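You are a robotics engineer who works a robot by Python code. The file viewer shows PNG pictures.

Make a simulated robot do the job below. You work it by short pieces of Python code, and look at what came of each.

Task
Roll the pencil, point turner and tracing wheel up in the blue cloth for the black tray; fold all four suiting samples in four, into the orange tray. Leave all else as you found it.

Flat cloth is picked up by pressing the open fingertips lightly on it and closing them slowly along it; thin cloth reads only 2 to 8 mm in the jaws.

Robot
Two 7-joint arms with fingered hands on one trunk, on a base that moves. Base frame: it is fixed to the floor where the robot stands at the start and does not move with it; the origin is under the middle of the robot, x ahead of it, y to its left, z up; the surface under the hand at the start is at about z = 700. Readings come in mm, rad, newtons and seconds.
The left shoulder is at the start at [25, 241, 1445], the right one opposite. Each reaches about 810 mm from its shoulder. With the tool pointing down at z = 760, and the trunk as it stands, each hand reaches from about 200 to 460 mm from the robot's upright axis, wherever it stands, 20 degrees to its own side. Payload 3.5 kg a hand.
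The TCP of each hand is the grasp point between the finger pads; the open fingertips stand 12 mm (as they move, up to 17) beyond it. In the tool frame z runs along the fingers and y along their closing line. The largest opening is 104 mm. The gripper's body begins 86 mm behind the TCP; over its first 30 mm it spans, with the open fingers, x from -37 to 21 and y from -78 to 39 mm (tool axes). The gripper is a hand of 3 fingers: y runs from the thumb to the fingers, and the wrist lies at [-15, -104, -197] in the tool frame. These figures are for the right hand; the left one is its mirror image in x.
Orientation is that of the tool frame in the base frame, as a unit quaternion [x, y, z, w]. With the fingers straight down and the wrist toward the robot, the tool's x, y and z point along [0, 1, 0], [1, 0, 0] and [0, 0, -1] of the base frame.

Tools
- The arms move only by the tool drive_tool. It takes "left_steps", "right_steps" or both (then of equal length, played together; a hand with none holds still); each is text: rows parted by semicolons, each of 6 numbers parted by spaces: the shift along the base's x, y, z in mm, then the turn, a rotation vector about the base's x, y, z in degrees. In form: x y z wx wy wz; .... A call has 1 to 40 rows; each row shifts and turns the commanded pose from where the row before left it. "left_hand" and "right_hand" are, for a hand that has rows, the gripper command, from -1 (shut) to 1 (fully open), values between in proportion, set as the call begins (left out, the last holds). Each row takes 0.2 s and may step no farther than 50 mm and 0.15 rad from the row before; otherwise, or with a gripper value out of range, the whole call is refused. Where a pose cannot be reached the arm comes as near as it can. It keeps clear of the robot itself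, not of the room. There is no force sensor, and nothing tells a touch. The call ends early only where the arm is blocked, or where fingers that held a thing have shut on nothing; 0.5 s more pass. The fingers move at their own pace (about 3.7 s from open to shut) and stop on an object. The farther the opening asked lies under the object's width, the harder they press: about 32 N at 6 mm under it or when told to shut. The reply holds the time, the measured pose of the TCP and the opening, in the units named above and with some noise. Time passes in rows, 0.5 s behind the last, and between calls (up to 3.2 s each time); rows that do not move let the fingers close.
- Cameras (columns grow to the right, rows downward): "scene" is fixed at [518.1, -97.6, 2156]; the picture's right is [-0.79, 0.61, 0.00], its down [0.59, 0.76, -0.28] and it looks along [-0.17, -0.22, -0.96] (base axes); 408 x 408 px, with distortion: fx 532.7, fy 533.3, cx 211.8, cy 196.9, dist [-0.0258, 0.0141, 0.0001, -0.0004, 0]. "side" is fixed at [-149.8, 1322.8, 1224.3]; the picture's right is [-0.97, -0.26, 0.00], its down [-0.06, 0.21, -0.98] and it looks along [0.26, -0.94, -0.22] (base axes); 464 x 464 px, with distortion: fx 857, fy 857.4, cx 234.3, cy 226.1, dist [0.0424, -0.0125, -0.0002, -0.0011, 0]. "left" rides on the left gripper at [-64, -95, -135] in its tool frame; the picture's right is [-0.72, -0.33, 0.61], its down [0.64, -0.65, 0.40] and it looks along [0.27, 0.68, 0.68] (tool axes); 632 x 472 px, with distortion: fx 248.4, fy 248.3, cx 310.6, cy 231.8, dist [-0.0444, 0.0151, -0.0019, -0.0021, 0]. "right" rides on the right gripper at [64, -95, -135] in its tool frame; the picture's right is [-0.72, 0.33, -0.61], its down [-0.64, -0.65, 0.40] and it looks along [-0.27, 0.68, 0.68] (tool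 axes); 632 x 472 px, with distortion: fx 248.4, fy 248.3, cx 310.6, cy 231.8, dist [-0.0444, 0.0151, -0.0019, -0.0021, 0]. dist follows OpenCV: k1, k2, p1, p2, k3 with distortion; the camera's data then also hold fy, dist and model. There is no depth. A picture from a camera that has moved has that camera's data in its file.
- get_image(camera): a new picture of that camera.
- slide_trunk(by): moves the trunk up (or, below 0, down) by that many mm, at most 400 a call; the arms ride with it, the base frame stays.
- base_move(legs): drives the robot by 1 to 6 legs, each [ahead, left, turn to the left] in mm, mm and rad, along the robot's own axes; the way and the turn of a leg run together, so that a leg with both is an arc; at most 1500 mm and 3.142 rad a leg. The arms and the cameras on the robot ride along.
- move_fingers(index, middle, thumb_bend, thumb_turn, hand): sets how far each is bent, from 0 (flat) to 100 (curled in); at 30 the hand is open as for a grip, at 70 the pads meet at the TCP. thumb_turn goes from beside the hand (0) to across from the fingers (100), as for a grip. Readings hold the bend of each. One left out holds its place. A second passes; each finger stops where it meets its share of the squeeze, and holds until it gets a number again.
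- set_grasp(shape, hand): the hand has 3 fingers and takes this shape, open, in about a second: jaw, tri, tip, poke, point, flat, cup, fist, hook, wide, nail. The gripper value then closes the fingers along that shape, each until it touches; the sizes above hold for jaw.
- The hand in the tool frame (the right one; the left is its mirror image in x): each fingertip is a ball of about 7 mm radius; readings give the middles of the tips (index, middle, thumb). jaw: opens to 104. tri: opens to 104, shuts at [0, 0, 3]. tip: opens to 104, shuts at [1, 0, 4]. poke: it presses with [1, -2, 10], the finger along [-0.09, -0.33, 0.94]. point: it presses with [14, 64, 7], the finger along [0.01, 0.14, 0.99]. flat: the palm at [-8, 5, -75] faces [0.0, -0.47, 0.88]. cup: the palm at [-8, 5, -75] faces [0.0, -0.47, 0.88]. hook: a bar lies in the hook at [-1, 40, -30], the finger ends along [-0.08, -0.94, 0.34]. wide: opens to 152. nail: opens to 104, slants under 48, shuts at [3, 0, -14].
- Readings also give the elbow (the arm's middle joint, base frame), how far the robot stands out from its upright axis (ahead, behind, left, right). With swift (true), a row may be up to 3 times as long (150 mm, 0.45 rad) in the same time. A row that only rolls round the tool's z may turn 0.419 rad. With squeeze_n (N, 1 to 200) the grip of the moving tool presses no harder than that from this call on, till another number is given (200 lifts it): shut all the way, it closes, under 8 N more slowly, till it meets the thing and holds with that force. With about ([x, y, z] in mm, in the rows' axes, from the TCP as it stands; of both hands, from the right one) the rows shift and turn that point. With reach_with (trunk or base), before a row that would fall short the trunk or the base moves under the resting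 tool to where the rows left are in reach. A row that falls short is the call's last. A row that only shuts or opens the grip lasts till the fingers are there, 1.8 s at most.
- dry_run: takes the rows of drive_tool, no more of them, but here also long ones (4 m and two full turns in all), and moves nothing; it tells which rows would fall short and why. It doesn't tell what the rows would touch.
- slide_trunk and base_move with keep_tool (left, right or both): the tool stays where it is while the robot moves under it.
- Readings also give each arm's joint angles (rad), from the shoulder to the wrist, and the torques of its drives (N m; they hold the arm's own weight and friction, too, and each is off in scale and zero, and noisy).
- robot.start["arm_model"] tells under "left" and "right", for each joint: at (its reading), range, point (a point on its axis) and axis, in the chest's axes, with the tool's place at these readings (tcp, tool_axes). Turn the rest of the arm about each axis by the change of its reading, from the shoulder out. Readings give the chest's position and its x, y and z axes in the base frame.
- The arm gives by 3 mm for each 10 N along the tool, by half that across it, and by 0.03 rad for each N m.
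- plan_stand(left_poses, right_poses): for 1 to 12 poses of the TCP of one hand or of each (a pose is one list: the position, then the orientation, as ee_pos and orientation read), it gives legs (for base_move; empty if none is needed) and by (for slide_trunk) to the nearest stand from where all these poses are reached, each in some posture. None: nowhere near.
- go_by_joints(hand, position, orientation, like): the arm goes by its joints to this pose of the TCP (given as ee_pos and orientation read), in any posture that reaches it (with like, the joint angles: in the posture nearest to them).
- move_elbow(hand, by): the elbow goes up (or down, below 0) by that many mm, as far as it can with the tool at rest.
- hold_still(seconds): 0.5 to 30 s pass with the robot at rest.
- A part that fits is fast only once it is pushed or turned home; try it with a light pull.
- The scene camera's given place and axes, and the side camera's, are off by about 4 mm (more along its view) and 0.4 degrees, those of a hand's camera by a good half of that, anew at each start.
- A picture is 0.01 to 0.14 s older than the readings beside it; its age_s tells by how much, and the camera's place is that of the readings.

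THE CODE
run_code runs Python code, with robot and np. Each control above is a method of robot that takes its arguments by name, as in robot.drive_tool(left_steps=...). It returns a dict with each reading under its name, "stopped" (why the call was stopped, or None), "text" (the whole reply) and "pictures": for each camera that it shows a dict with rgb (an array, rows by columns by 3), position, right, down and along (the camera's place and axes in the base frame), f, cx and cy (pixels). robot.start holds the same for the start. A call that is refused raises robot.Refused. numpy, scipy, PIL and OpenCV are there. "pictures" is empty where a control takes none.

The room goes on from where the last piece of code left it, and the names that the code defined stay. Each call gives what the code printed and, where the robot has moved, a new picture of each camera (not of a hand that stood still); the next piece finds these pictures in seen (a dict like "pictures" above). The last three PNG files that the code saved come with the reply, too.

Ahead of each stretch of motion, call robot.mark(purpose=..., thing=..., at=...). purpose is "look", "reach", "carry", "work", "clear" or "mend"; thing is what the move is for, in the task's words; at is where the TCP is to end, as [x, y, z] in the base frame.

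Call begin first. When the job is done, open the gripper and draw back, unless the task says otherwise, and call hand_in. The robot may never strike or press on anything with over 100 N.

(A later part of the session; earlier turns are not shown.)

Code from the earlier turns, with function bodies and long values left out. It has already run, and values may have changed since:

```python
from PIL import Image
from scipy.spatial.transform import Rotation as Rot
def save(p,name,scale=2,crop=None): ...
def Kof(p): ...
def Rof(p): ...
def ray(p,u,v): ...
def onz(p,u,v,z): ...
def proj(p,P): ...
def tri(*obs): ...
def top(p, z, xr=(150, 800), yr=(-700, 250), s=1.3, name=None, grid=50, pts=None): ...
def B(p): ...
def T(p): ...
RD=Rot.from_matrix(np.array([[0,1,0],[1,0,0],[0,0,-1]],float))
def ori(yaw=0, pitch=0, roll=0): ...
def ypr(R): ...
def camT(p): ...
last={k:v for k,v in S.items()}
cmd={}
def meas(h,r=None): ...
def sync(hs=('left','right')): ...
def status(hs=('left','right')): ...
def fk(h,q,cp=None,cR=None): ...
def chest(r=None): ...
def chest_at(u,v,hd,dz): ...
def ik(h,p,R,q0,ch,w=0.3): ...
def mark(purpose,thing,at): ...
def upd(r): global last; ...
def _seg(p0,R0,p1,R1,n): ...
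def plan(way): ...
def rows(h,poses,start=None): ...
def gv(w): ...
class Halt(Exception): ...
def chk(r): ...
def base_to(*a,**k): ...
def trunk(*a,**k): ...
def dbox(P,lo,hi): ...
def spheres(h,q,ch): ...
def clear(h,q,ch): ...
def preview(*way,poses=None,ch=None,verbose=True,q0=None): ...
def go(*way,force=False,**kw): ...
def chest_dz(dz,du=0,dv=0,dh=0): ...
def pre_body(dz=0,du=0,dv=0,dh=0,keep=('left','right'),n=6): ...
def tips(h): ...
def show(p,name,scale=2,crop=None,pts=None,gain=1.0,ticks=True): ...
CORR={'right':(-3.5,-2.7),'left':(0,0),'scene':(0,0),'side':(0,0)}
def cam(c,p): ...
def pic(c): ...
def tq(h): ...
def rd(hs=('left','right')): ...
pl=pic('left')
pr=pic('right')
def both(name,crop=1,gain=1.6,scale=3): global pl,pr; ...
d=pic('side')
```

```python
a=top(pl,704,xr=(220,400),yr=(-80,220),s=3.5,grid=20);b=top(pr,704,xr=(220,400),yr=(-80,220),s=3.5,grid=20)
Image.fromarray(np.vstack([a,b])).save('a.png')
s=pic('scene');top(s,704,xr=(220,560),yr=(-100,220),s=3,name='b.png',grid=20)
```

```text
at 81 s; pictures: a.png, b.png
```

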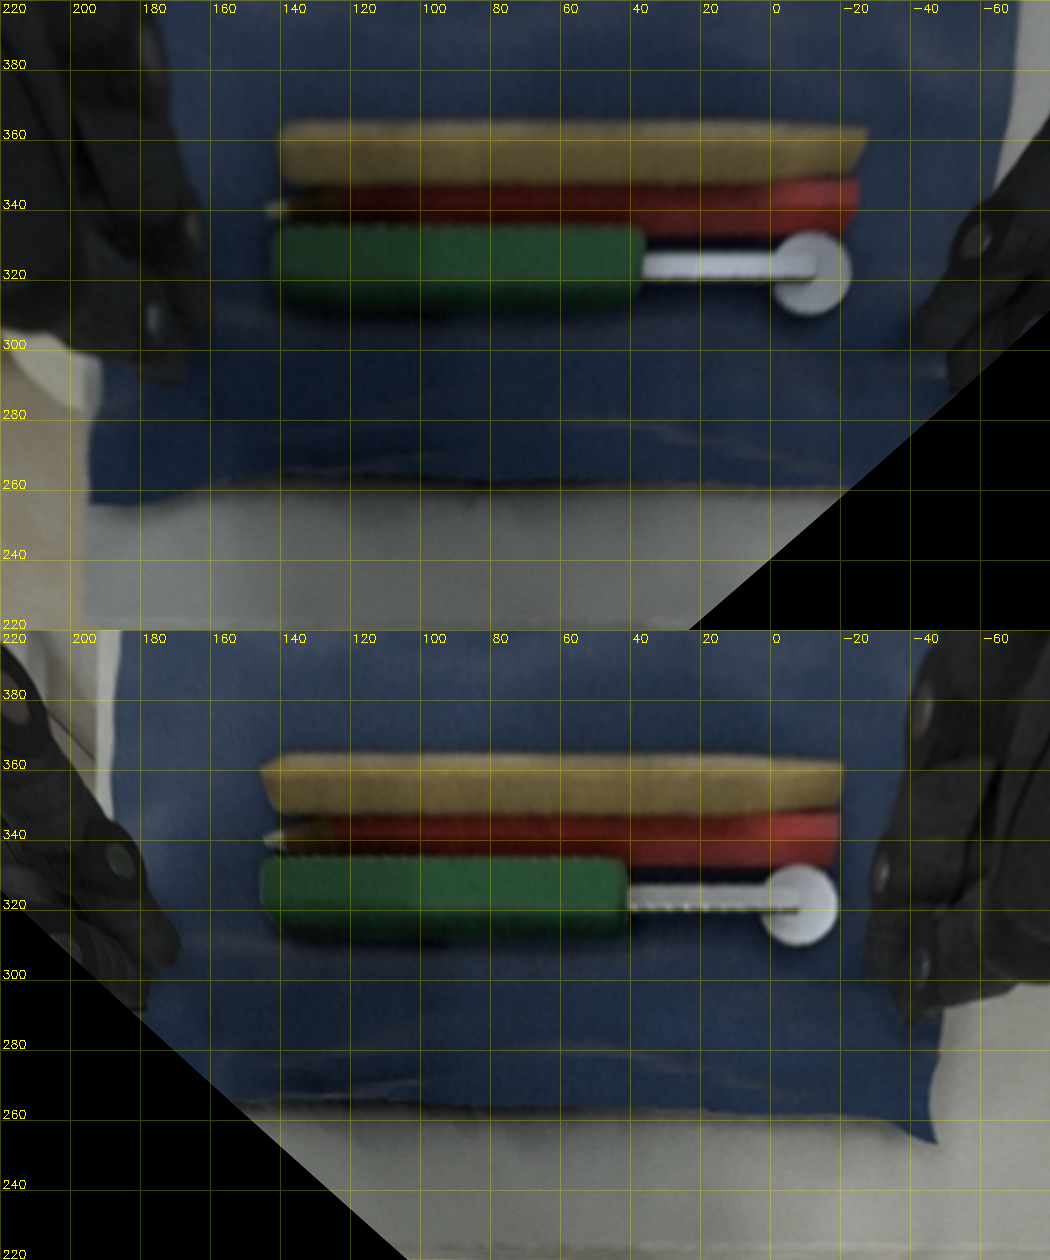

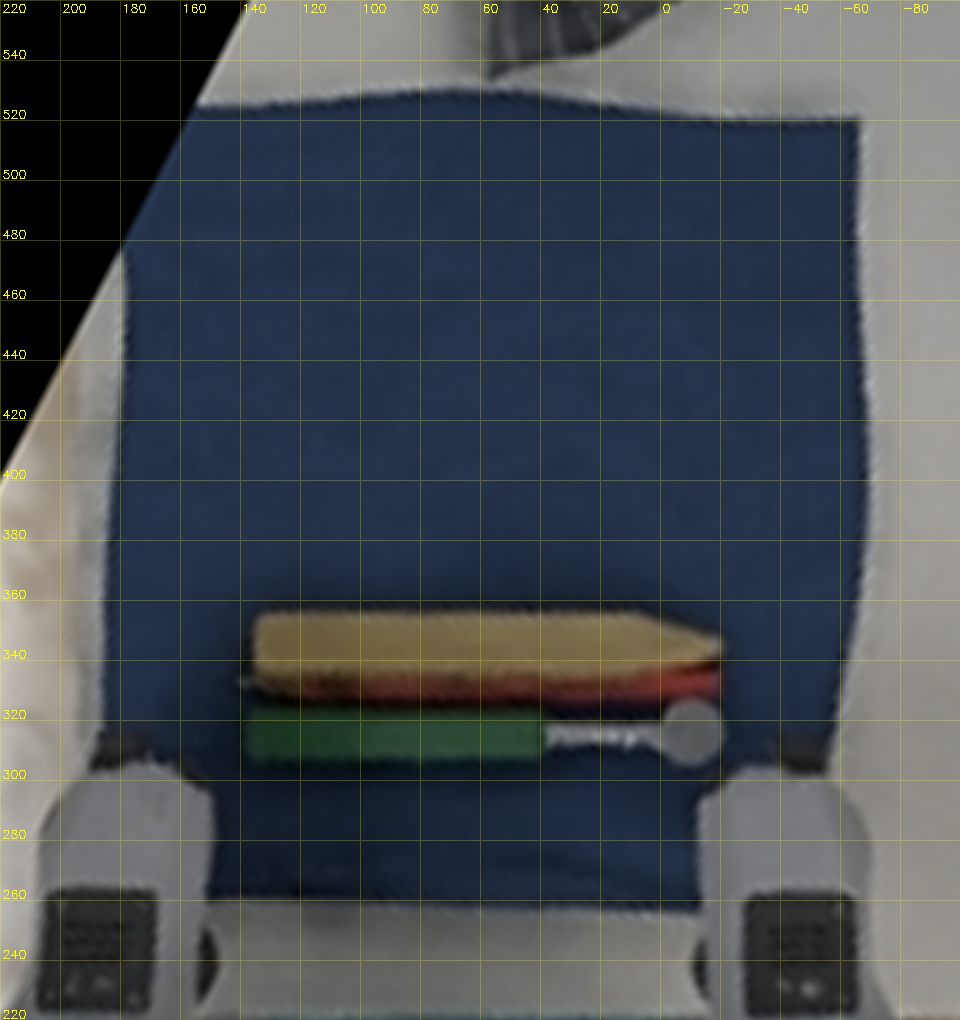

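```python
mark('mend','blue cloth',[293,-33,710])
go(dict(right=((293,-33,724),ori(0,0)),left=((294,165,724),ori(0,0)),n=8),L=44,R=44,squeeze_n=200)
go(dict(right=((293,-33,709.5),None),left=((294,165,709.5),None),v=6));rd()
go(dict(right=((298,-33,709.5),None),left=((299,165,709.5),None),n=3),L=32,R=32)
go(dict(right=((303,-33,709.5),None),left=((304,165,709.5),None),n=3),L=20,R=20);rd()
both('a.png')
d=pic('side');show(d,'c.png',6,(90,290,260,400),None,1.3)
```

```text
left [294.6 164.8 712. ] err [ 0.6 -0.2  2.5] w 43.5 [ 3.43 -0.8   0.81  3.27] [[-5.7, 28.8, 3.9], [11.0, 29.1, 4.6], [0.1, -30.3, 3.6]]
right [292.8 -32.2 712. ] err [-0.2  0.8  2.5] w 45.1 [3.29 1.62 0.97 3.58] [[5.5, 28.5, 4.2], [-11.1, 29.2, 2.6], [0.4, -30.2, 2.7]]
left [303.7 163.8 712. ] err [-0.3 -1.2  2.5] w 20.2 [ 4.1  -0.71  0.79  3.2 ] [[-5.7, 17.6, 3.7], [11.0, 16.8, 3.8], [0.5, -18.1, 2.7]]
right [303.3 -32.  712.2] err [0.3 1.  2.7] w 21.6 [2.82 1.73 1.07 3.65] [[6.4, 16.2, 3.8], [-11.1, 17.1, 4.2], [0.4, -19.5, 2.9]]
at 86 s; pictures: scene, right, left, side, a.png, c.png
```

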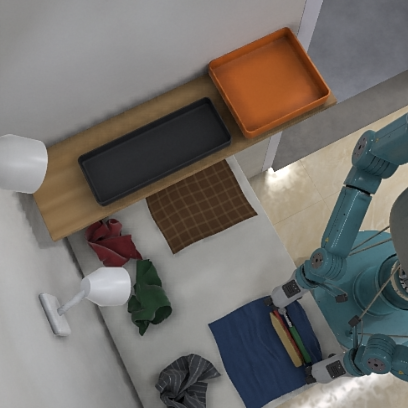

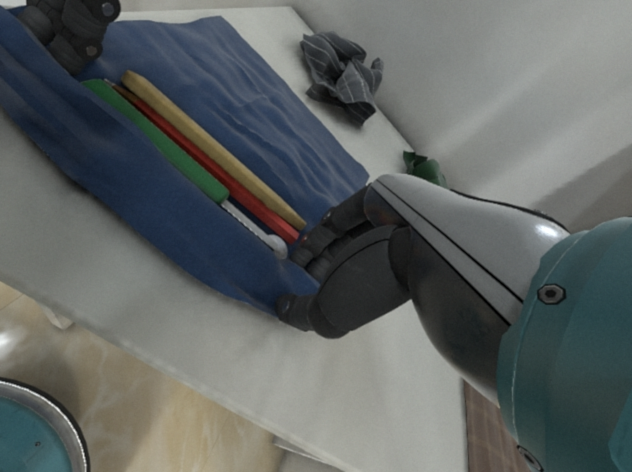

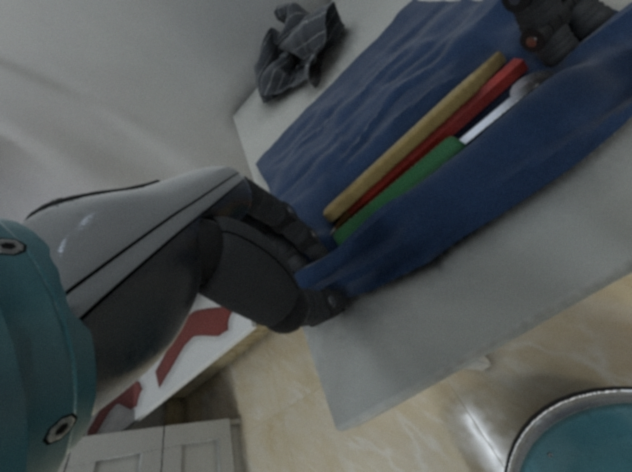

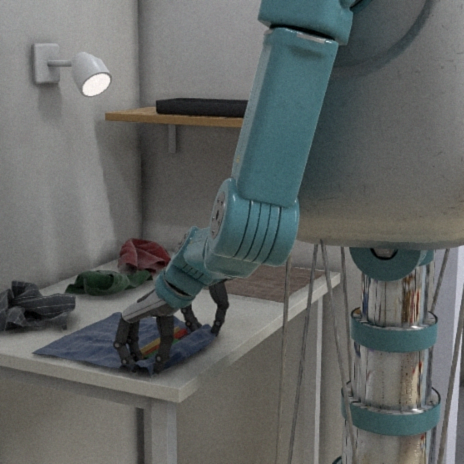

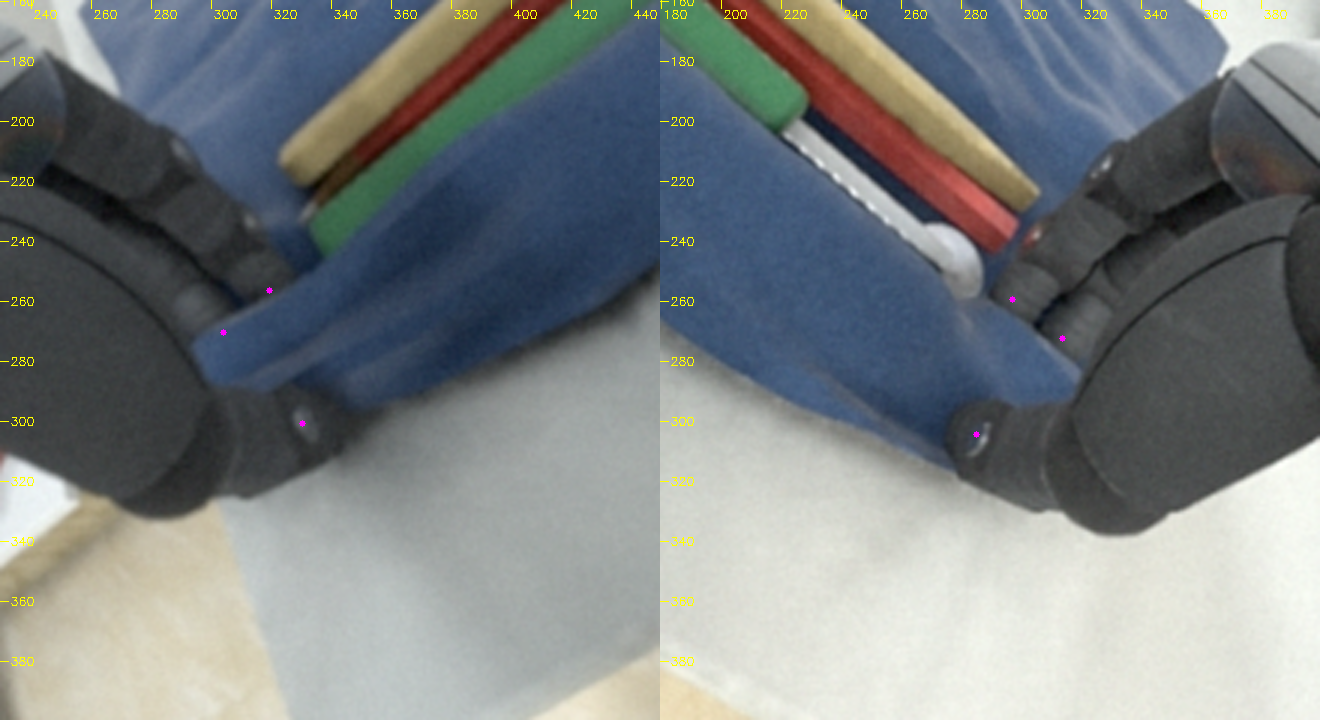

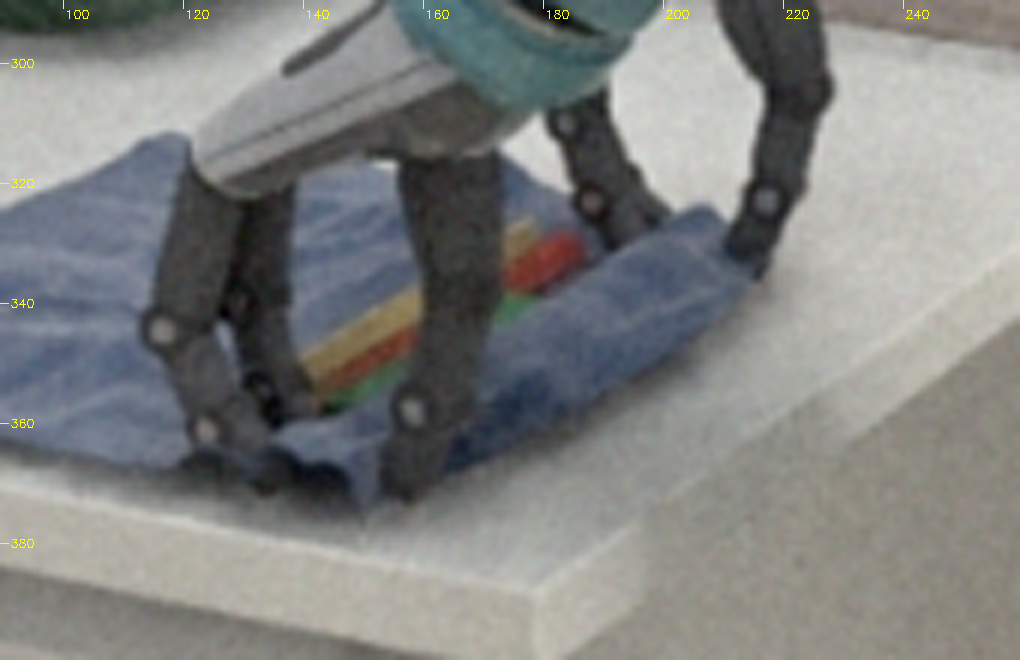

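```python
go(dict(right=((307,-33,709.5),None),left=((308,165,709.5),None),n=4),dict(right=(None,None),left=(None,None),n=4),L=0,R=0,squeeze_n=7);rd()
both('a.png')
d=pic('side');show(d,'c.png',6,(90,290,260,400),None,1.3)
```

```text
left [308.  163.1 712.9] err [ 0.  -1.9  3.4] w 0.0 [3.66 0.1  0.83 2.43] [[-5.4, 4.7, 5.2], [11.0, 4.5, 4.6], [0.9, -9.8, 3.8]]
right [306.1 -32.1 711.8] err [-0.9  0.9  2.3] w 0.3 [3.94 1.87 1.55 3.6 ] [[6.1, 2.2, 2.7], [-10.6, 0.5, 2.9], [-1.5, -12.0, 1.6]]
at 88 s; pictures: scene, right, left, side, a.png, c.png
```

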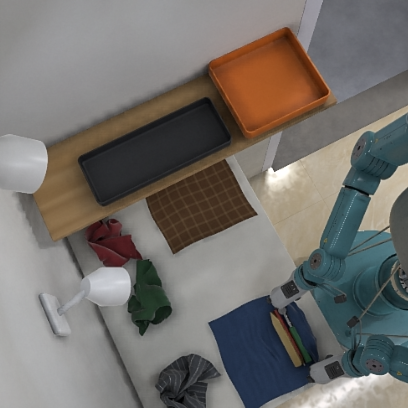

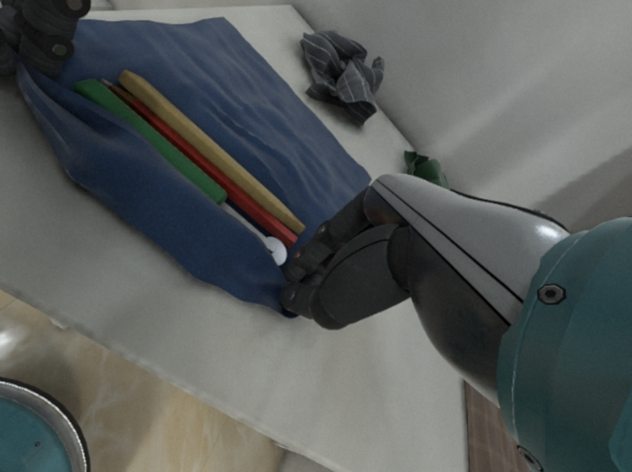

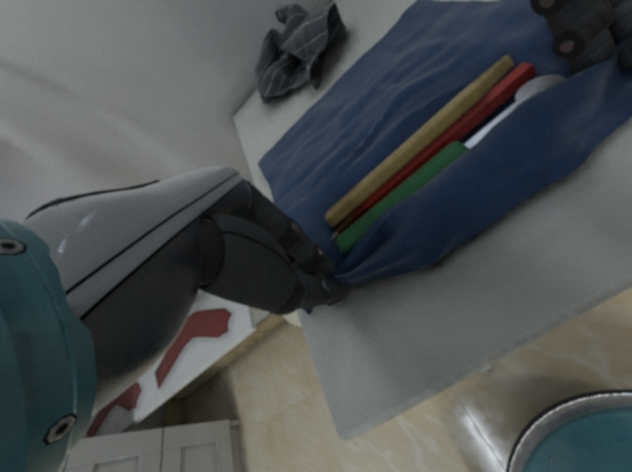

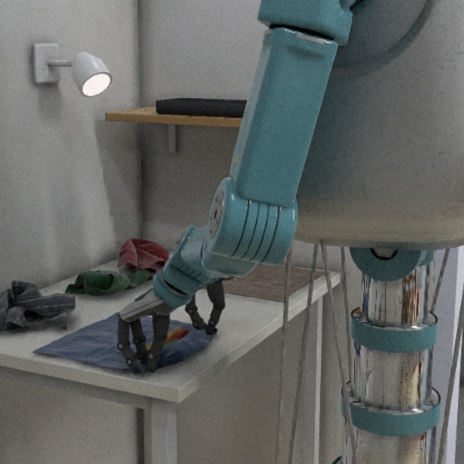

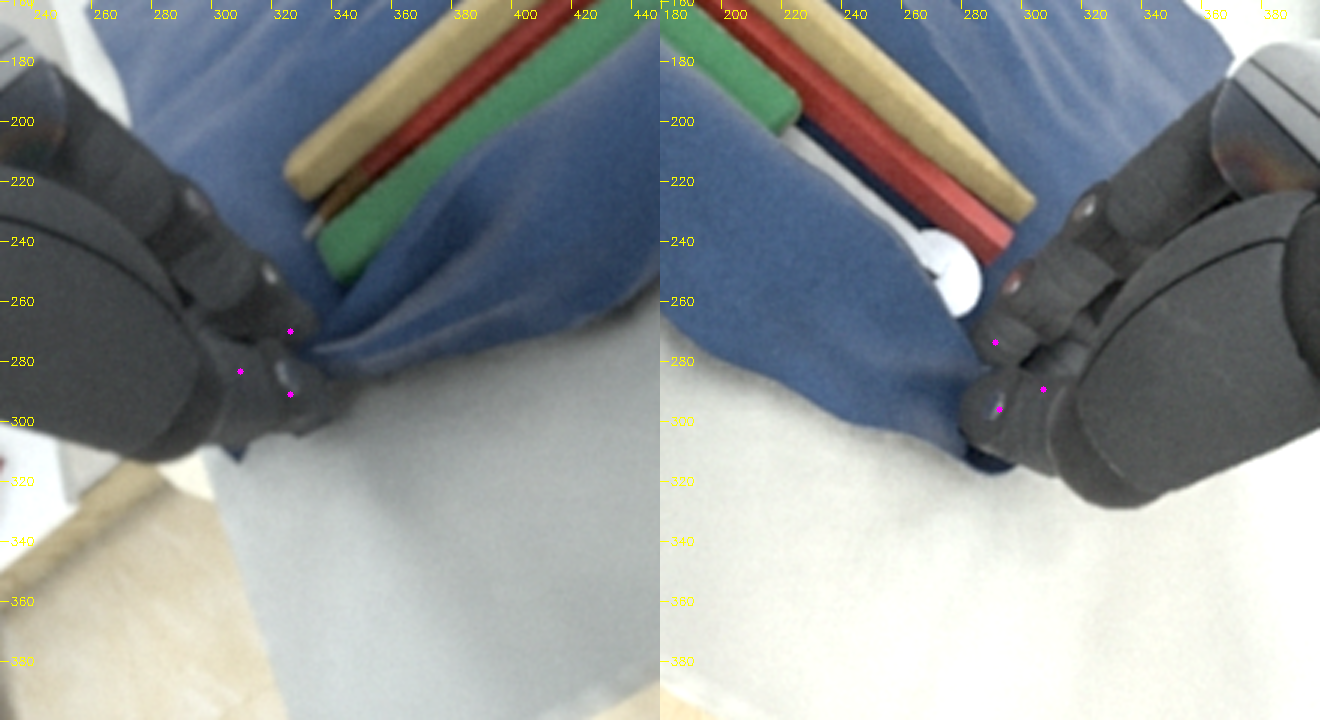

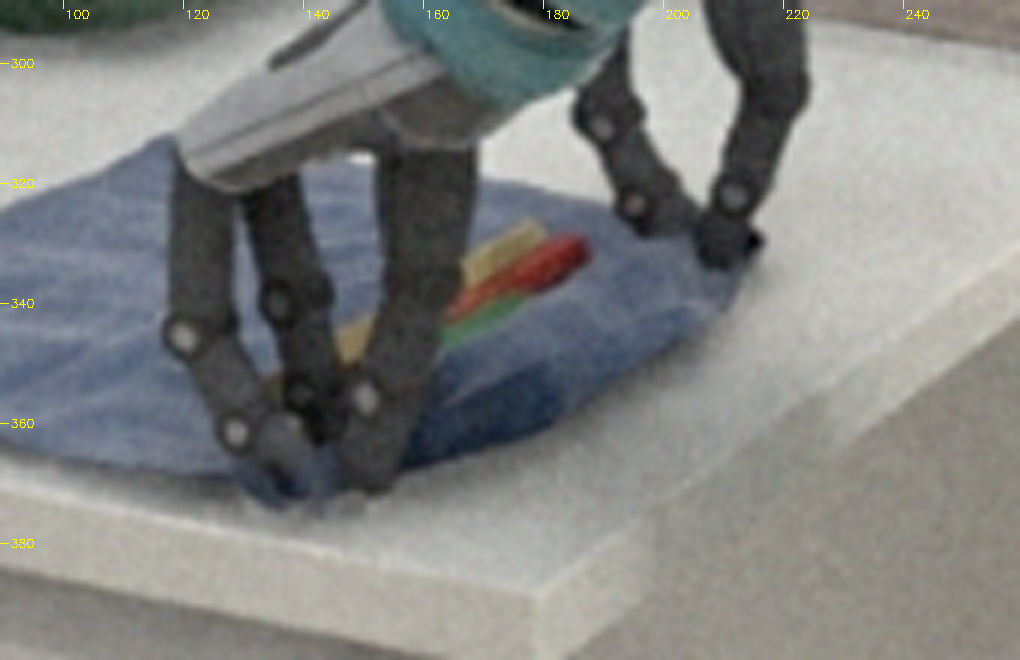

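```python
mark('work','blue cloth',[312,-33,735])
go(dict(right=(None,None),left=(None,None),n=2),dict(right=((309,-33,733),None),left=((310,165,733),None),v=6),L=0,R=0,squeeze_n=16);rd()
both('a.png')
d=pic('side');show(d,'c.png',6,(90,290,260,400),None,1.3)
```

```text
left [310.  164.7 732.8] err [-0.  -0.3 -0.2] w 0.0 [ 6.14 -1.07  1.49  4.56] [[-1.7, 4.2, 3.8], [9.5, 3.9, 5.0], [2.6, -10.2, 4.5]]
right [308.2 -33.4 733.2] err [-0.8 -0.4  0.2] w 0.0 [4.97 1.48 1.76 5.82] [[6.9, -0.1, 2.7], [-9.8, 0.5, 2.7], [-0.6, -11.1, 2.3]]
at 90 s; pictures: scene, right, left, side, a.png, c.png
```

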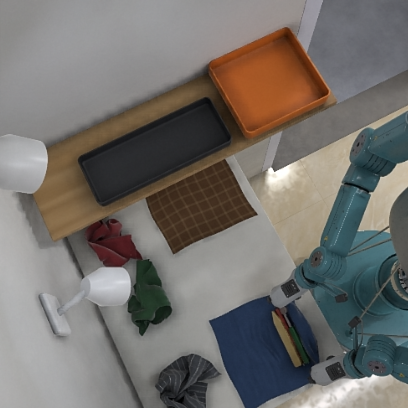

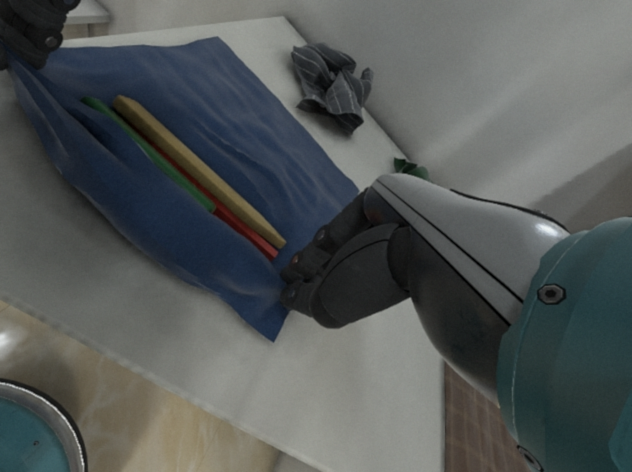

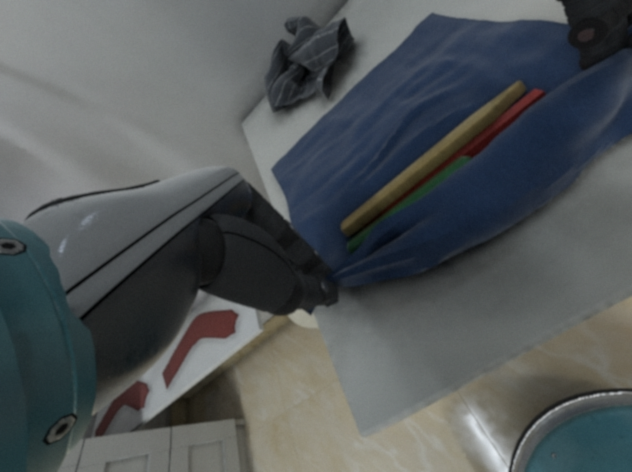

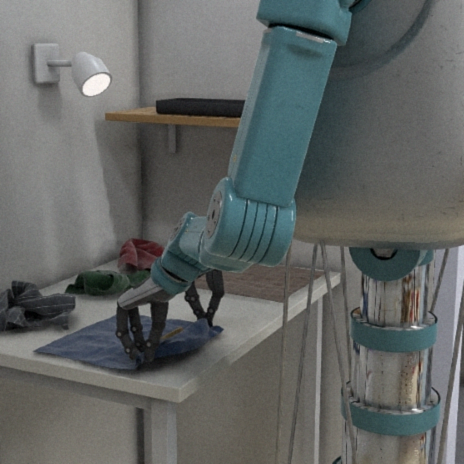

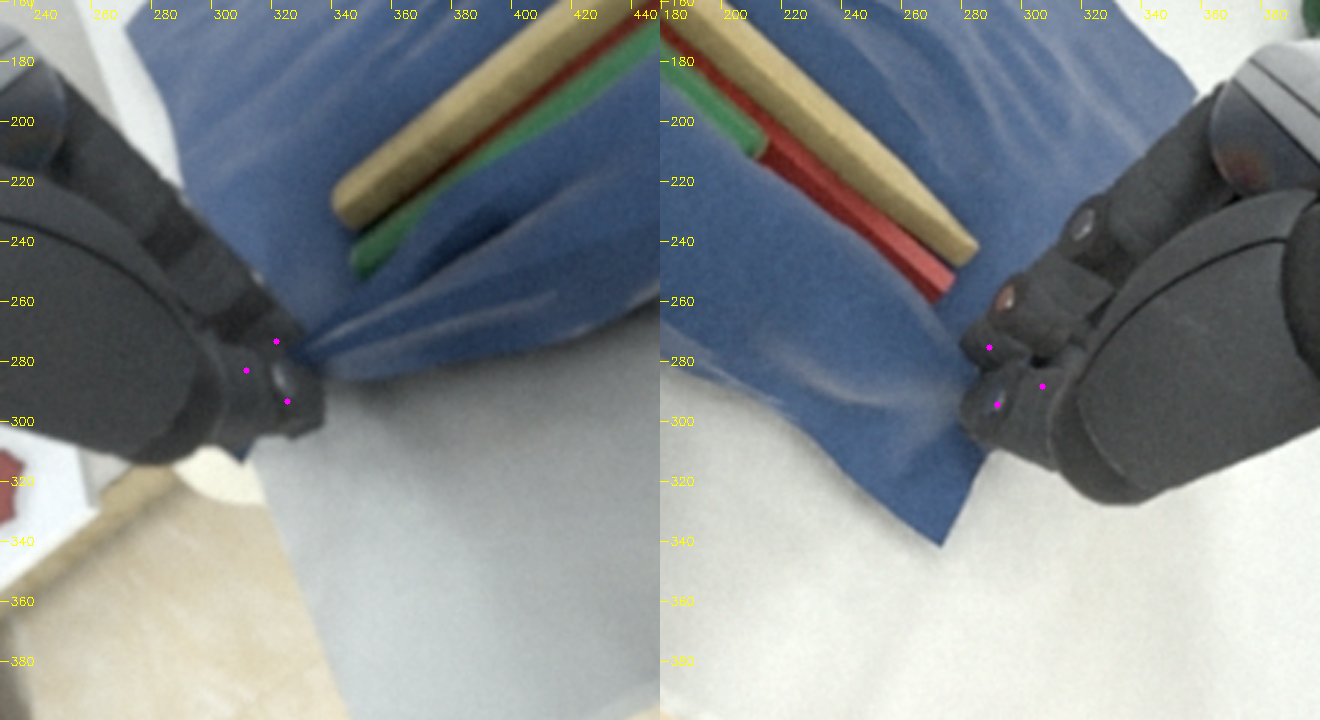

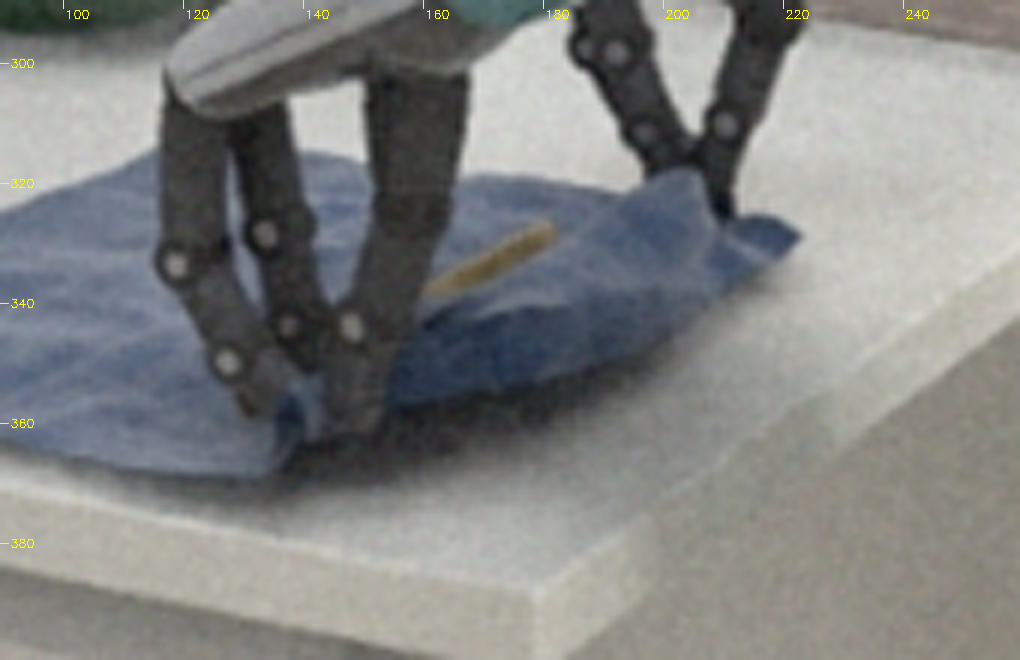

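```python
mark('work','blue cloth',[385,-33,722])
go(dict(right=((328,-34,745),ori(0,-5)),left=((329,166,745),ori(0,-5)),v=8),dict(right=((362,-34,746),ori(0,-14)),left=((363,166,746),ori(0,-14)),v=8));rd()
both('a.png',2)
d=pic('side');show(d,'c.png',6,(70,280,240,390),None,1.3)
s=pic('scene');top(s,710,xr=(220,560),yr=(-100,220),s=3,name='b.png',grid=20)
```

```text
left [362.6 166.  745.2] err [-0.4 -0.  -0.8] w 0.0 [ 9.25 -1.25  2.2   4.36] [[-1.7, 4.2, 3.8], [9.8, 5.4, 5.1], [2.6, -10.2, 4.5]]
right [362.  -33.4 745.6] err [-0.   0.6 -0.4] w 0.0 [8.9  0.43 2.29 5.5 ] [[6.9, -0.1, 2.7], [-11.5, -0.1, 3.6], [-0.6, -11.1, 2.3]]
at 92 s; pictures: scene, right, left, side, a.png, c.png, b.png
```

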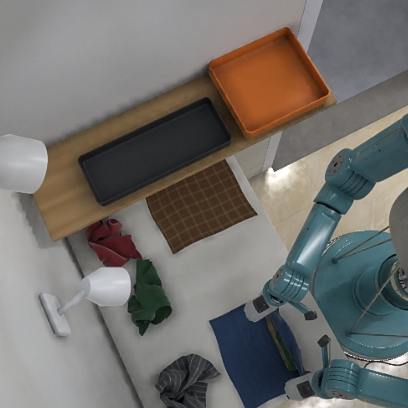

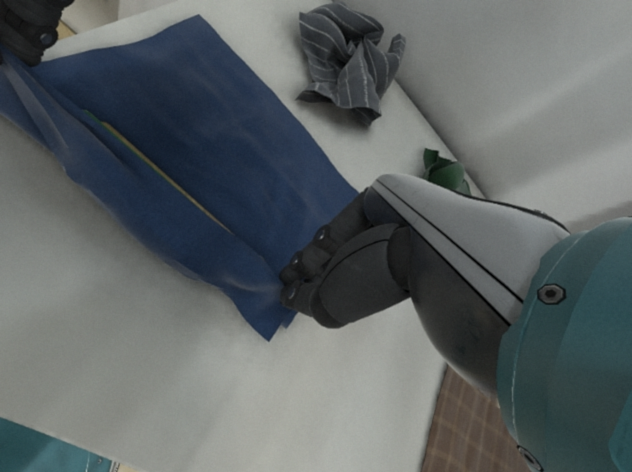

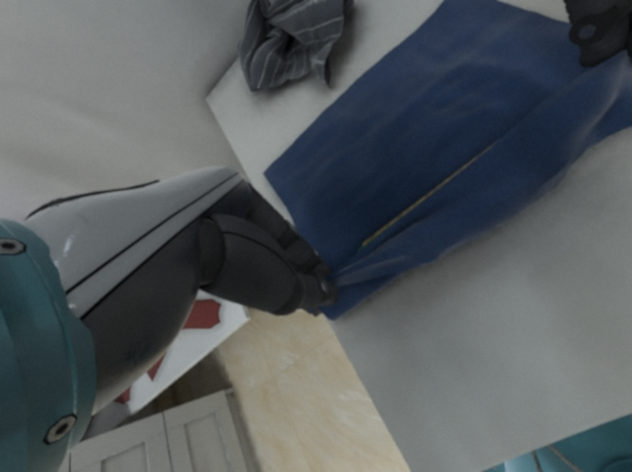

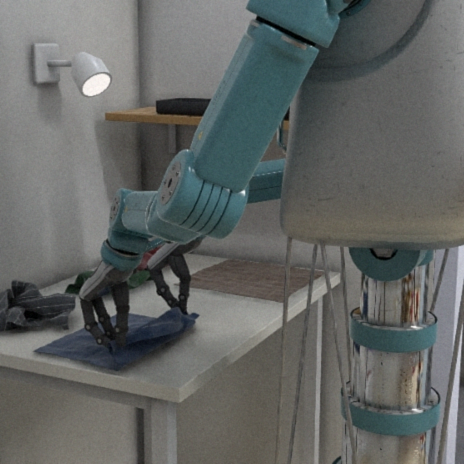

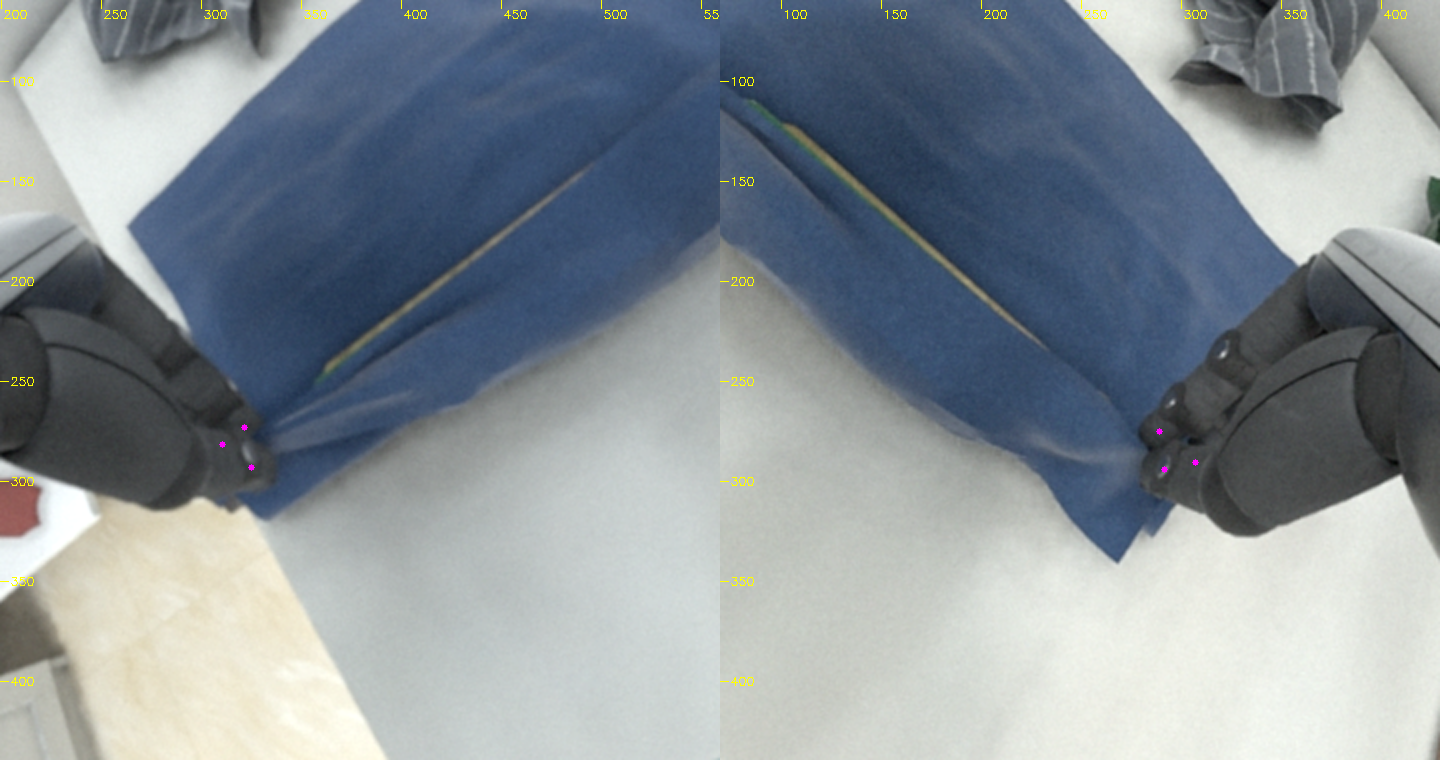

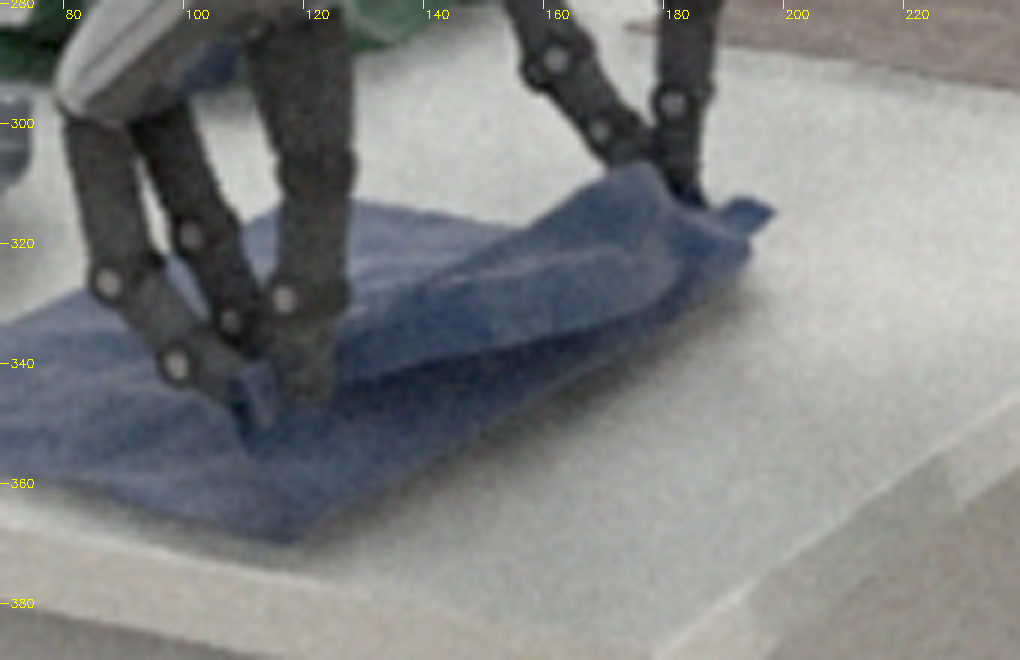

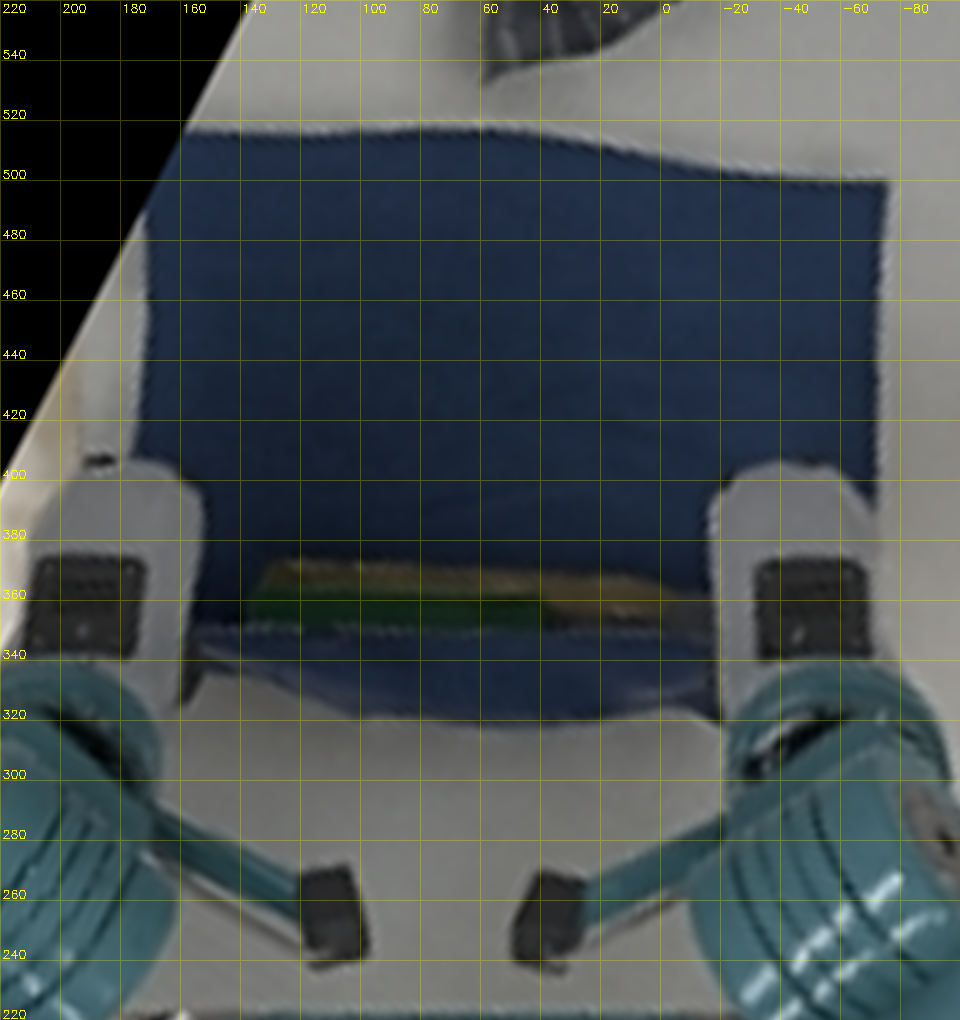

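```python
mark('work','blue cloth',[408,-34,719])
way=[dict(right=((392,-35,738),ori(0,-14)),left=((395,166,738),ori(0,-14)),v=8),dict(right=((408,-35,722),ori(0,-10)),left=((412,166,722),ori(0,-10)),v=7)]
preview(*way)
go(*way);rd()
both('a.png',2)
d=pic('side');show(d,'c.png',6,(50,280,220,390),None,1.3)
s=pic('scene');top(s,710,xr=(220,560),yr=(-100,220),s=3,name='b.png',grid=20)
```

```text
left 9 rows; clearance (76, 'table', 14, 8) ik err 0.0 end elbow [ 135.  325. 1053.] q [ 0.59  0.05 -0.91  0.88  0.1  -0.87  0.84] ext 549
right 9 rows; clearance (76, 'table', 14, 8) ik err 0.0 end elbow [ 109. -171. 1038.] q [ 0.47  0.13 -0.7   1.03  0.07 -0.89  0.66] ext 533
left [411.9 165.5 722.7] err [-0.1 -0.5  0.7] w 0.0 [ 9.56 -0.14  1.78  3.74] [[-1.7, 4.2, 3.8], [9.8, 5.4, 5.1], [2.6, -10.2, 4.5]]
right [407.2 -34.3 721.8] err [-0.8  0.7 -0.2] w 0.0 [9.4  1.64 2.   5.35] [[6.9, -0.1, 2.7], [-11.5, -0.1, 3.6], [-0.6, -11.1, 2.3]]
at 94 s; pictures: scene, right, left, side, a.png, c.png, b.png
```

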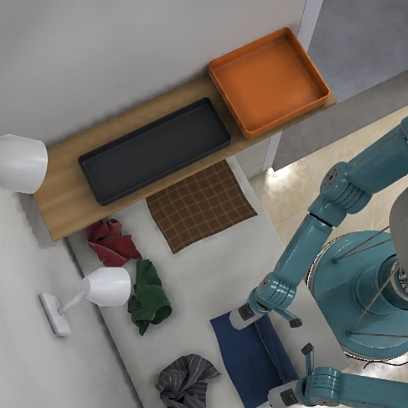

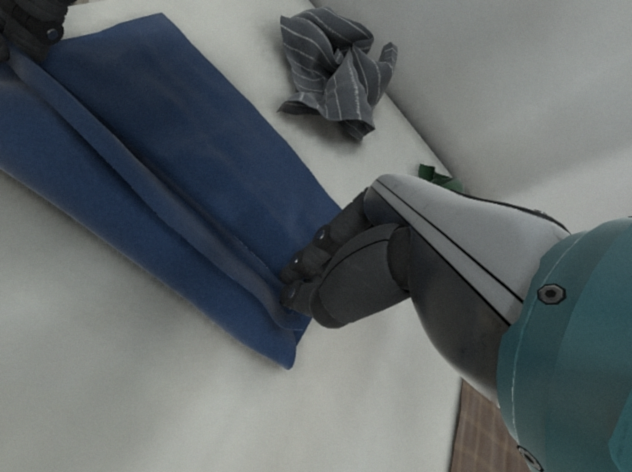

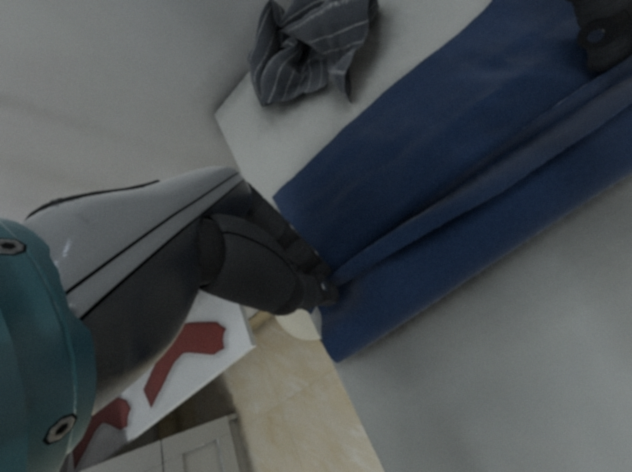

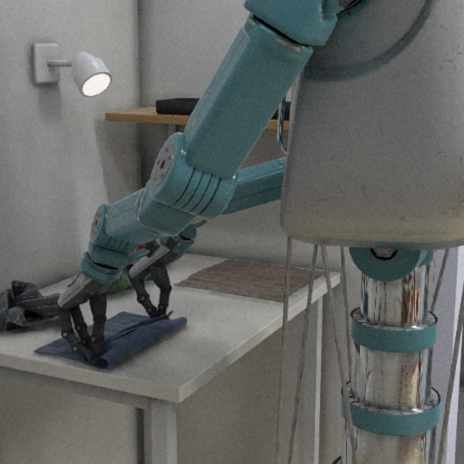

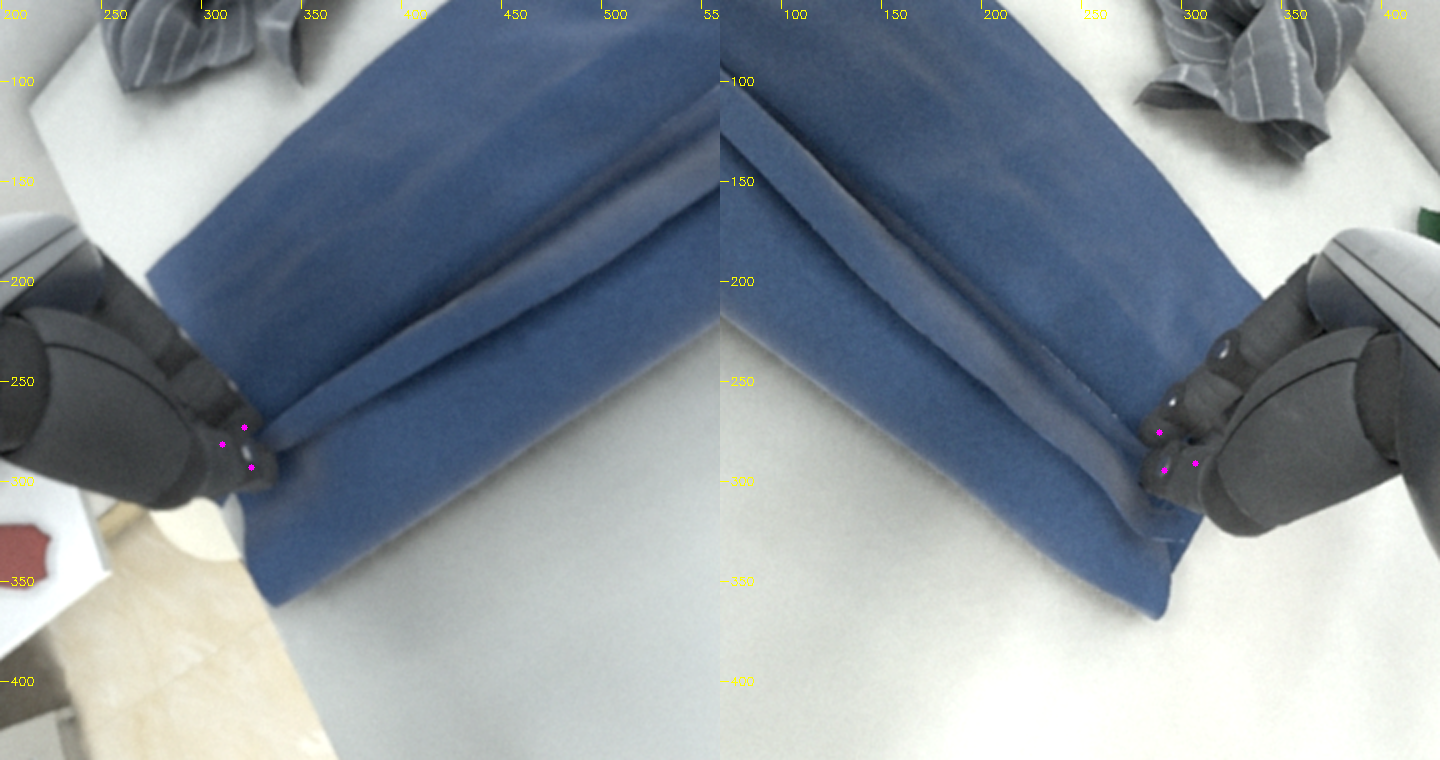

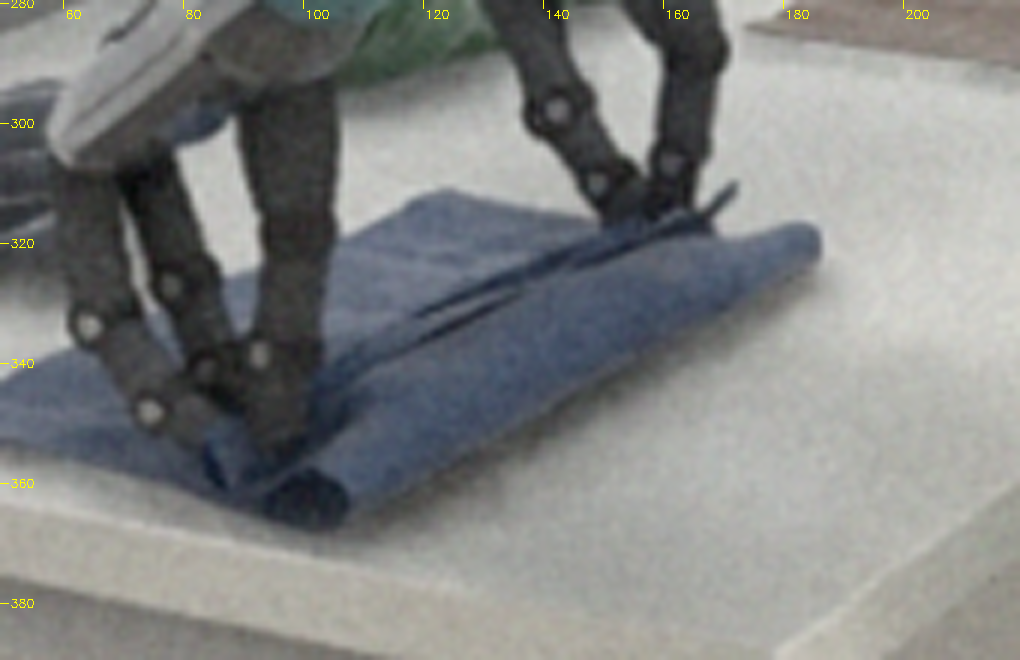

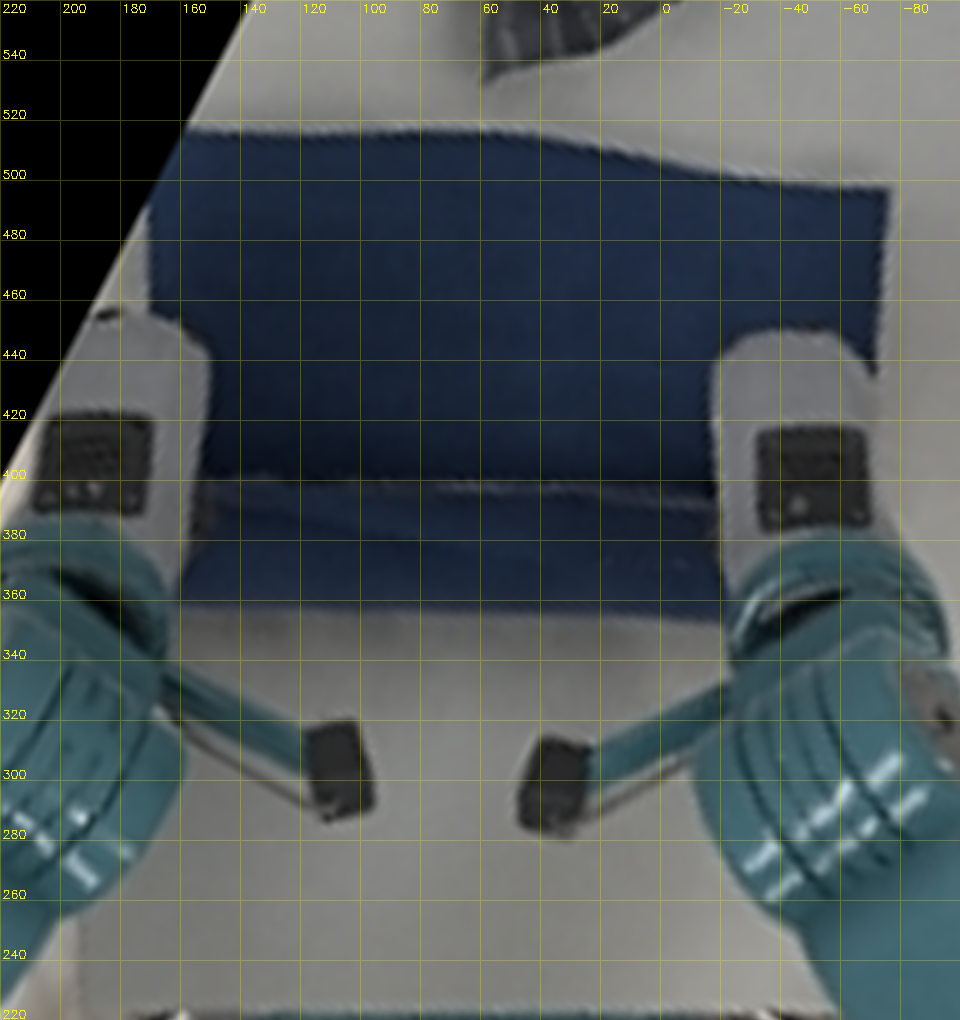

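```python
def orr(h,pitch,tilt=15,yaw=0):  # hand leaned outward about its closing line, then pitched about the roll's axis
    s=1 if h=='right' else -1
    return Rot.from_euler('z',yaw,degrees=True)*Rot.from_euler('y',-pitch,degrees=True)*Rot.from_euler('x',s*tilt,degrees=True)*RD
print(orr('right',0).apply([64,-95,-135]).round(),orr('left',0).apply([-64,-95,-135]).round())
trunk(-40,'both');status()
mark('reach','blue cloth roll',[384,18,716])
go(dict(right=((414,-35,722),None),n=4),R=20,squeeze_n=200)
go(dict(right=((412,-35,750),ori(0,-6)),v=12));rd(['right'])
go(dict(right=((386,18,752),orr('right',5)),n=7),R=52);status()
both('a.png',2)
d=pic('side');show(d,'c.png',6,(50,280,220,390),None,1.3)
s=pic('scene');top(s,715,xr=(220,560),yr=(-100,220),s=3,name='b.png',grid=20)
```

```text
[-95.  27. 147.] [-95. -27. 147.]
left pos [411.5 165.9 722.6] ypr [ -0.1 -10.3  -0.1] err [0. 0. 0.] w 0.0 elbow [ 129.  348. 1005.] q [ 0.56  0.13 -0.86  1.16  0.1  -1.07  0.82]
right pos [407.7 -34.6 722.3] ypr [ 0.1 -9.9  0.1] err [0. 0. 0.] w 0.0 elbow [ 105. -191.  993.] q [ 0.45  0.2  -0.7   1.28  0.09 -1.07  0.67]
t 95.7 base [-73.  89.] 0.2 chest [ -43.   91. 1267.] stopped None
right [411.2 -35.1 749.5] err [-0.8 -0.1 -0.5] w 20.8 [9.13 1.   2.54 5.74] [[5.3, 17.5, 3.4], [-10.7, 17.2, 4.0], [-0.2, -18.3, 3.3]]
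left pos [411.8 166.2 721.7] ypr [ -0.2 -10.2  -0. ] err [ 0.3  0.3 -0.9] w 0.0 elbow [ 129.  347. 1005.] q [ 0.56  0.12 -0.86  1.16  0.1  -1.06  0.81]
right pos [385.4  17.4 751.4] ypr [-0.1  4.8 15.2] err [-0.6 -0.6 -0.6] w 51.6 elbow [  37. -204.  973.] q [ 0.21  0.24 -0.64  1.55 -0.05 -0.79  0.84]
t 99.9 base [-73.  89.] 0.2 chest [ -43.   91. 1267.] stopped None
at 100 s; pictures: scene, right, side, a.png, c.png, b.png
```

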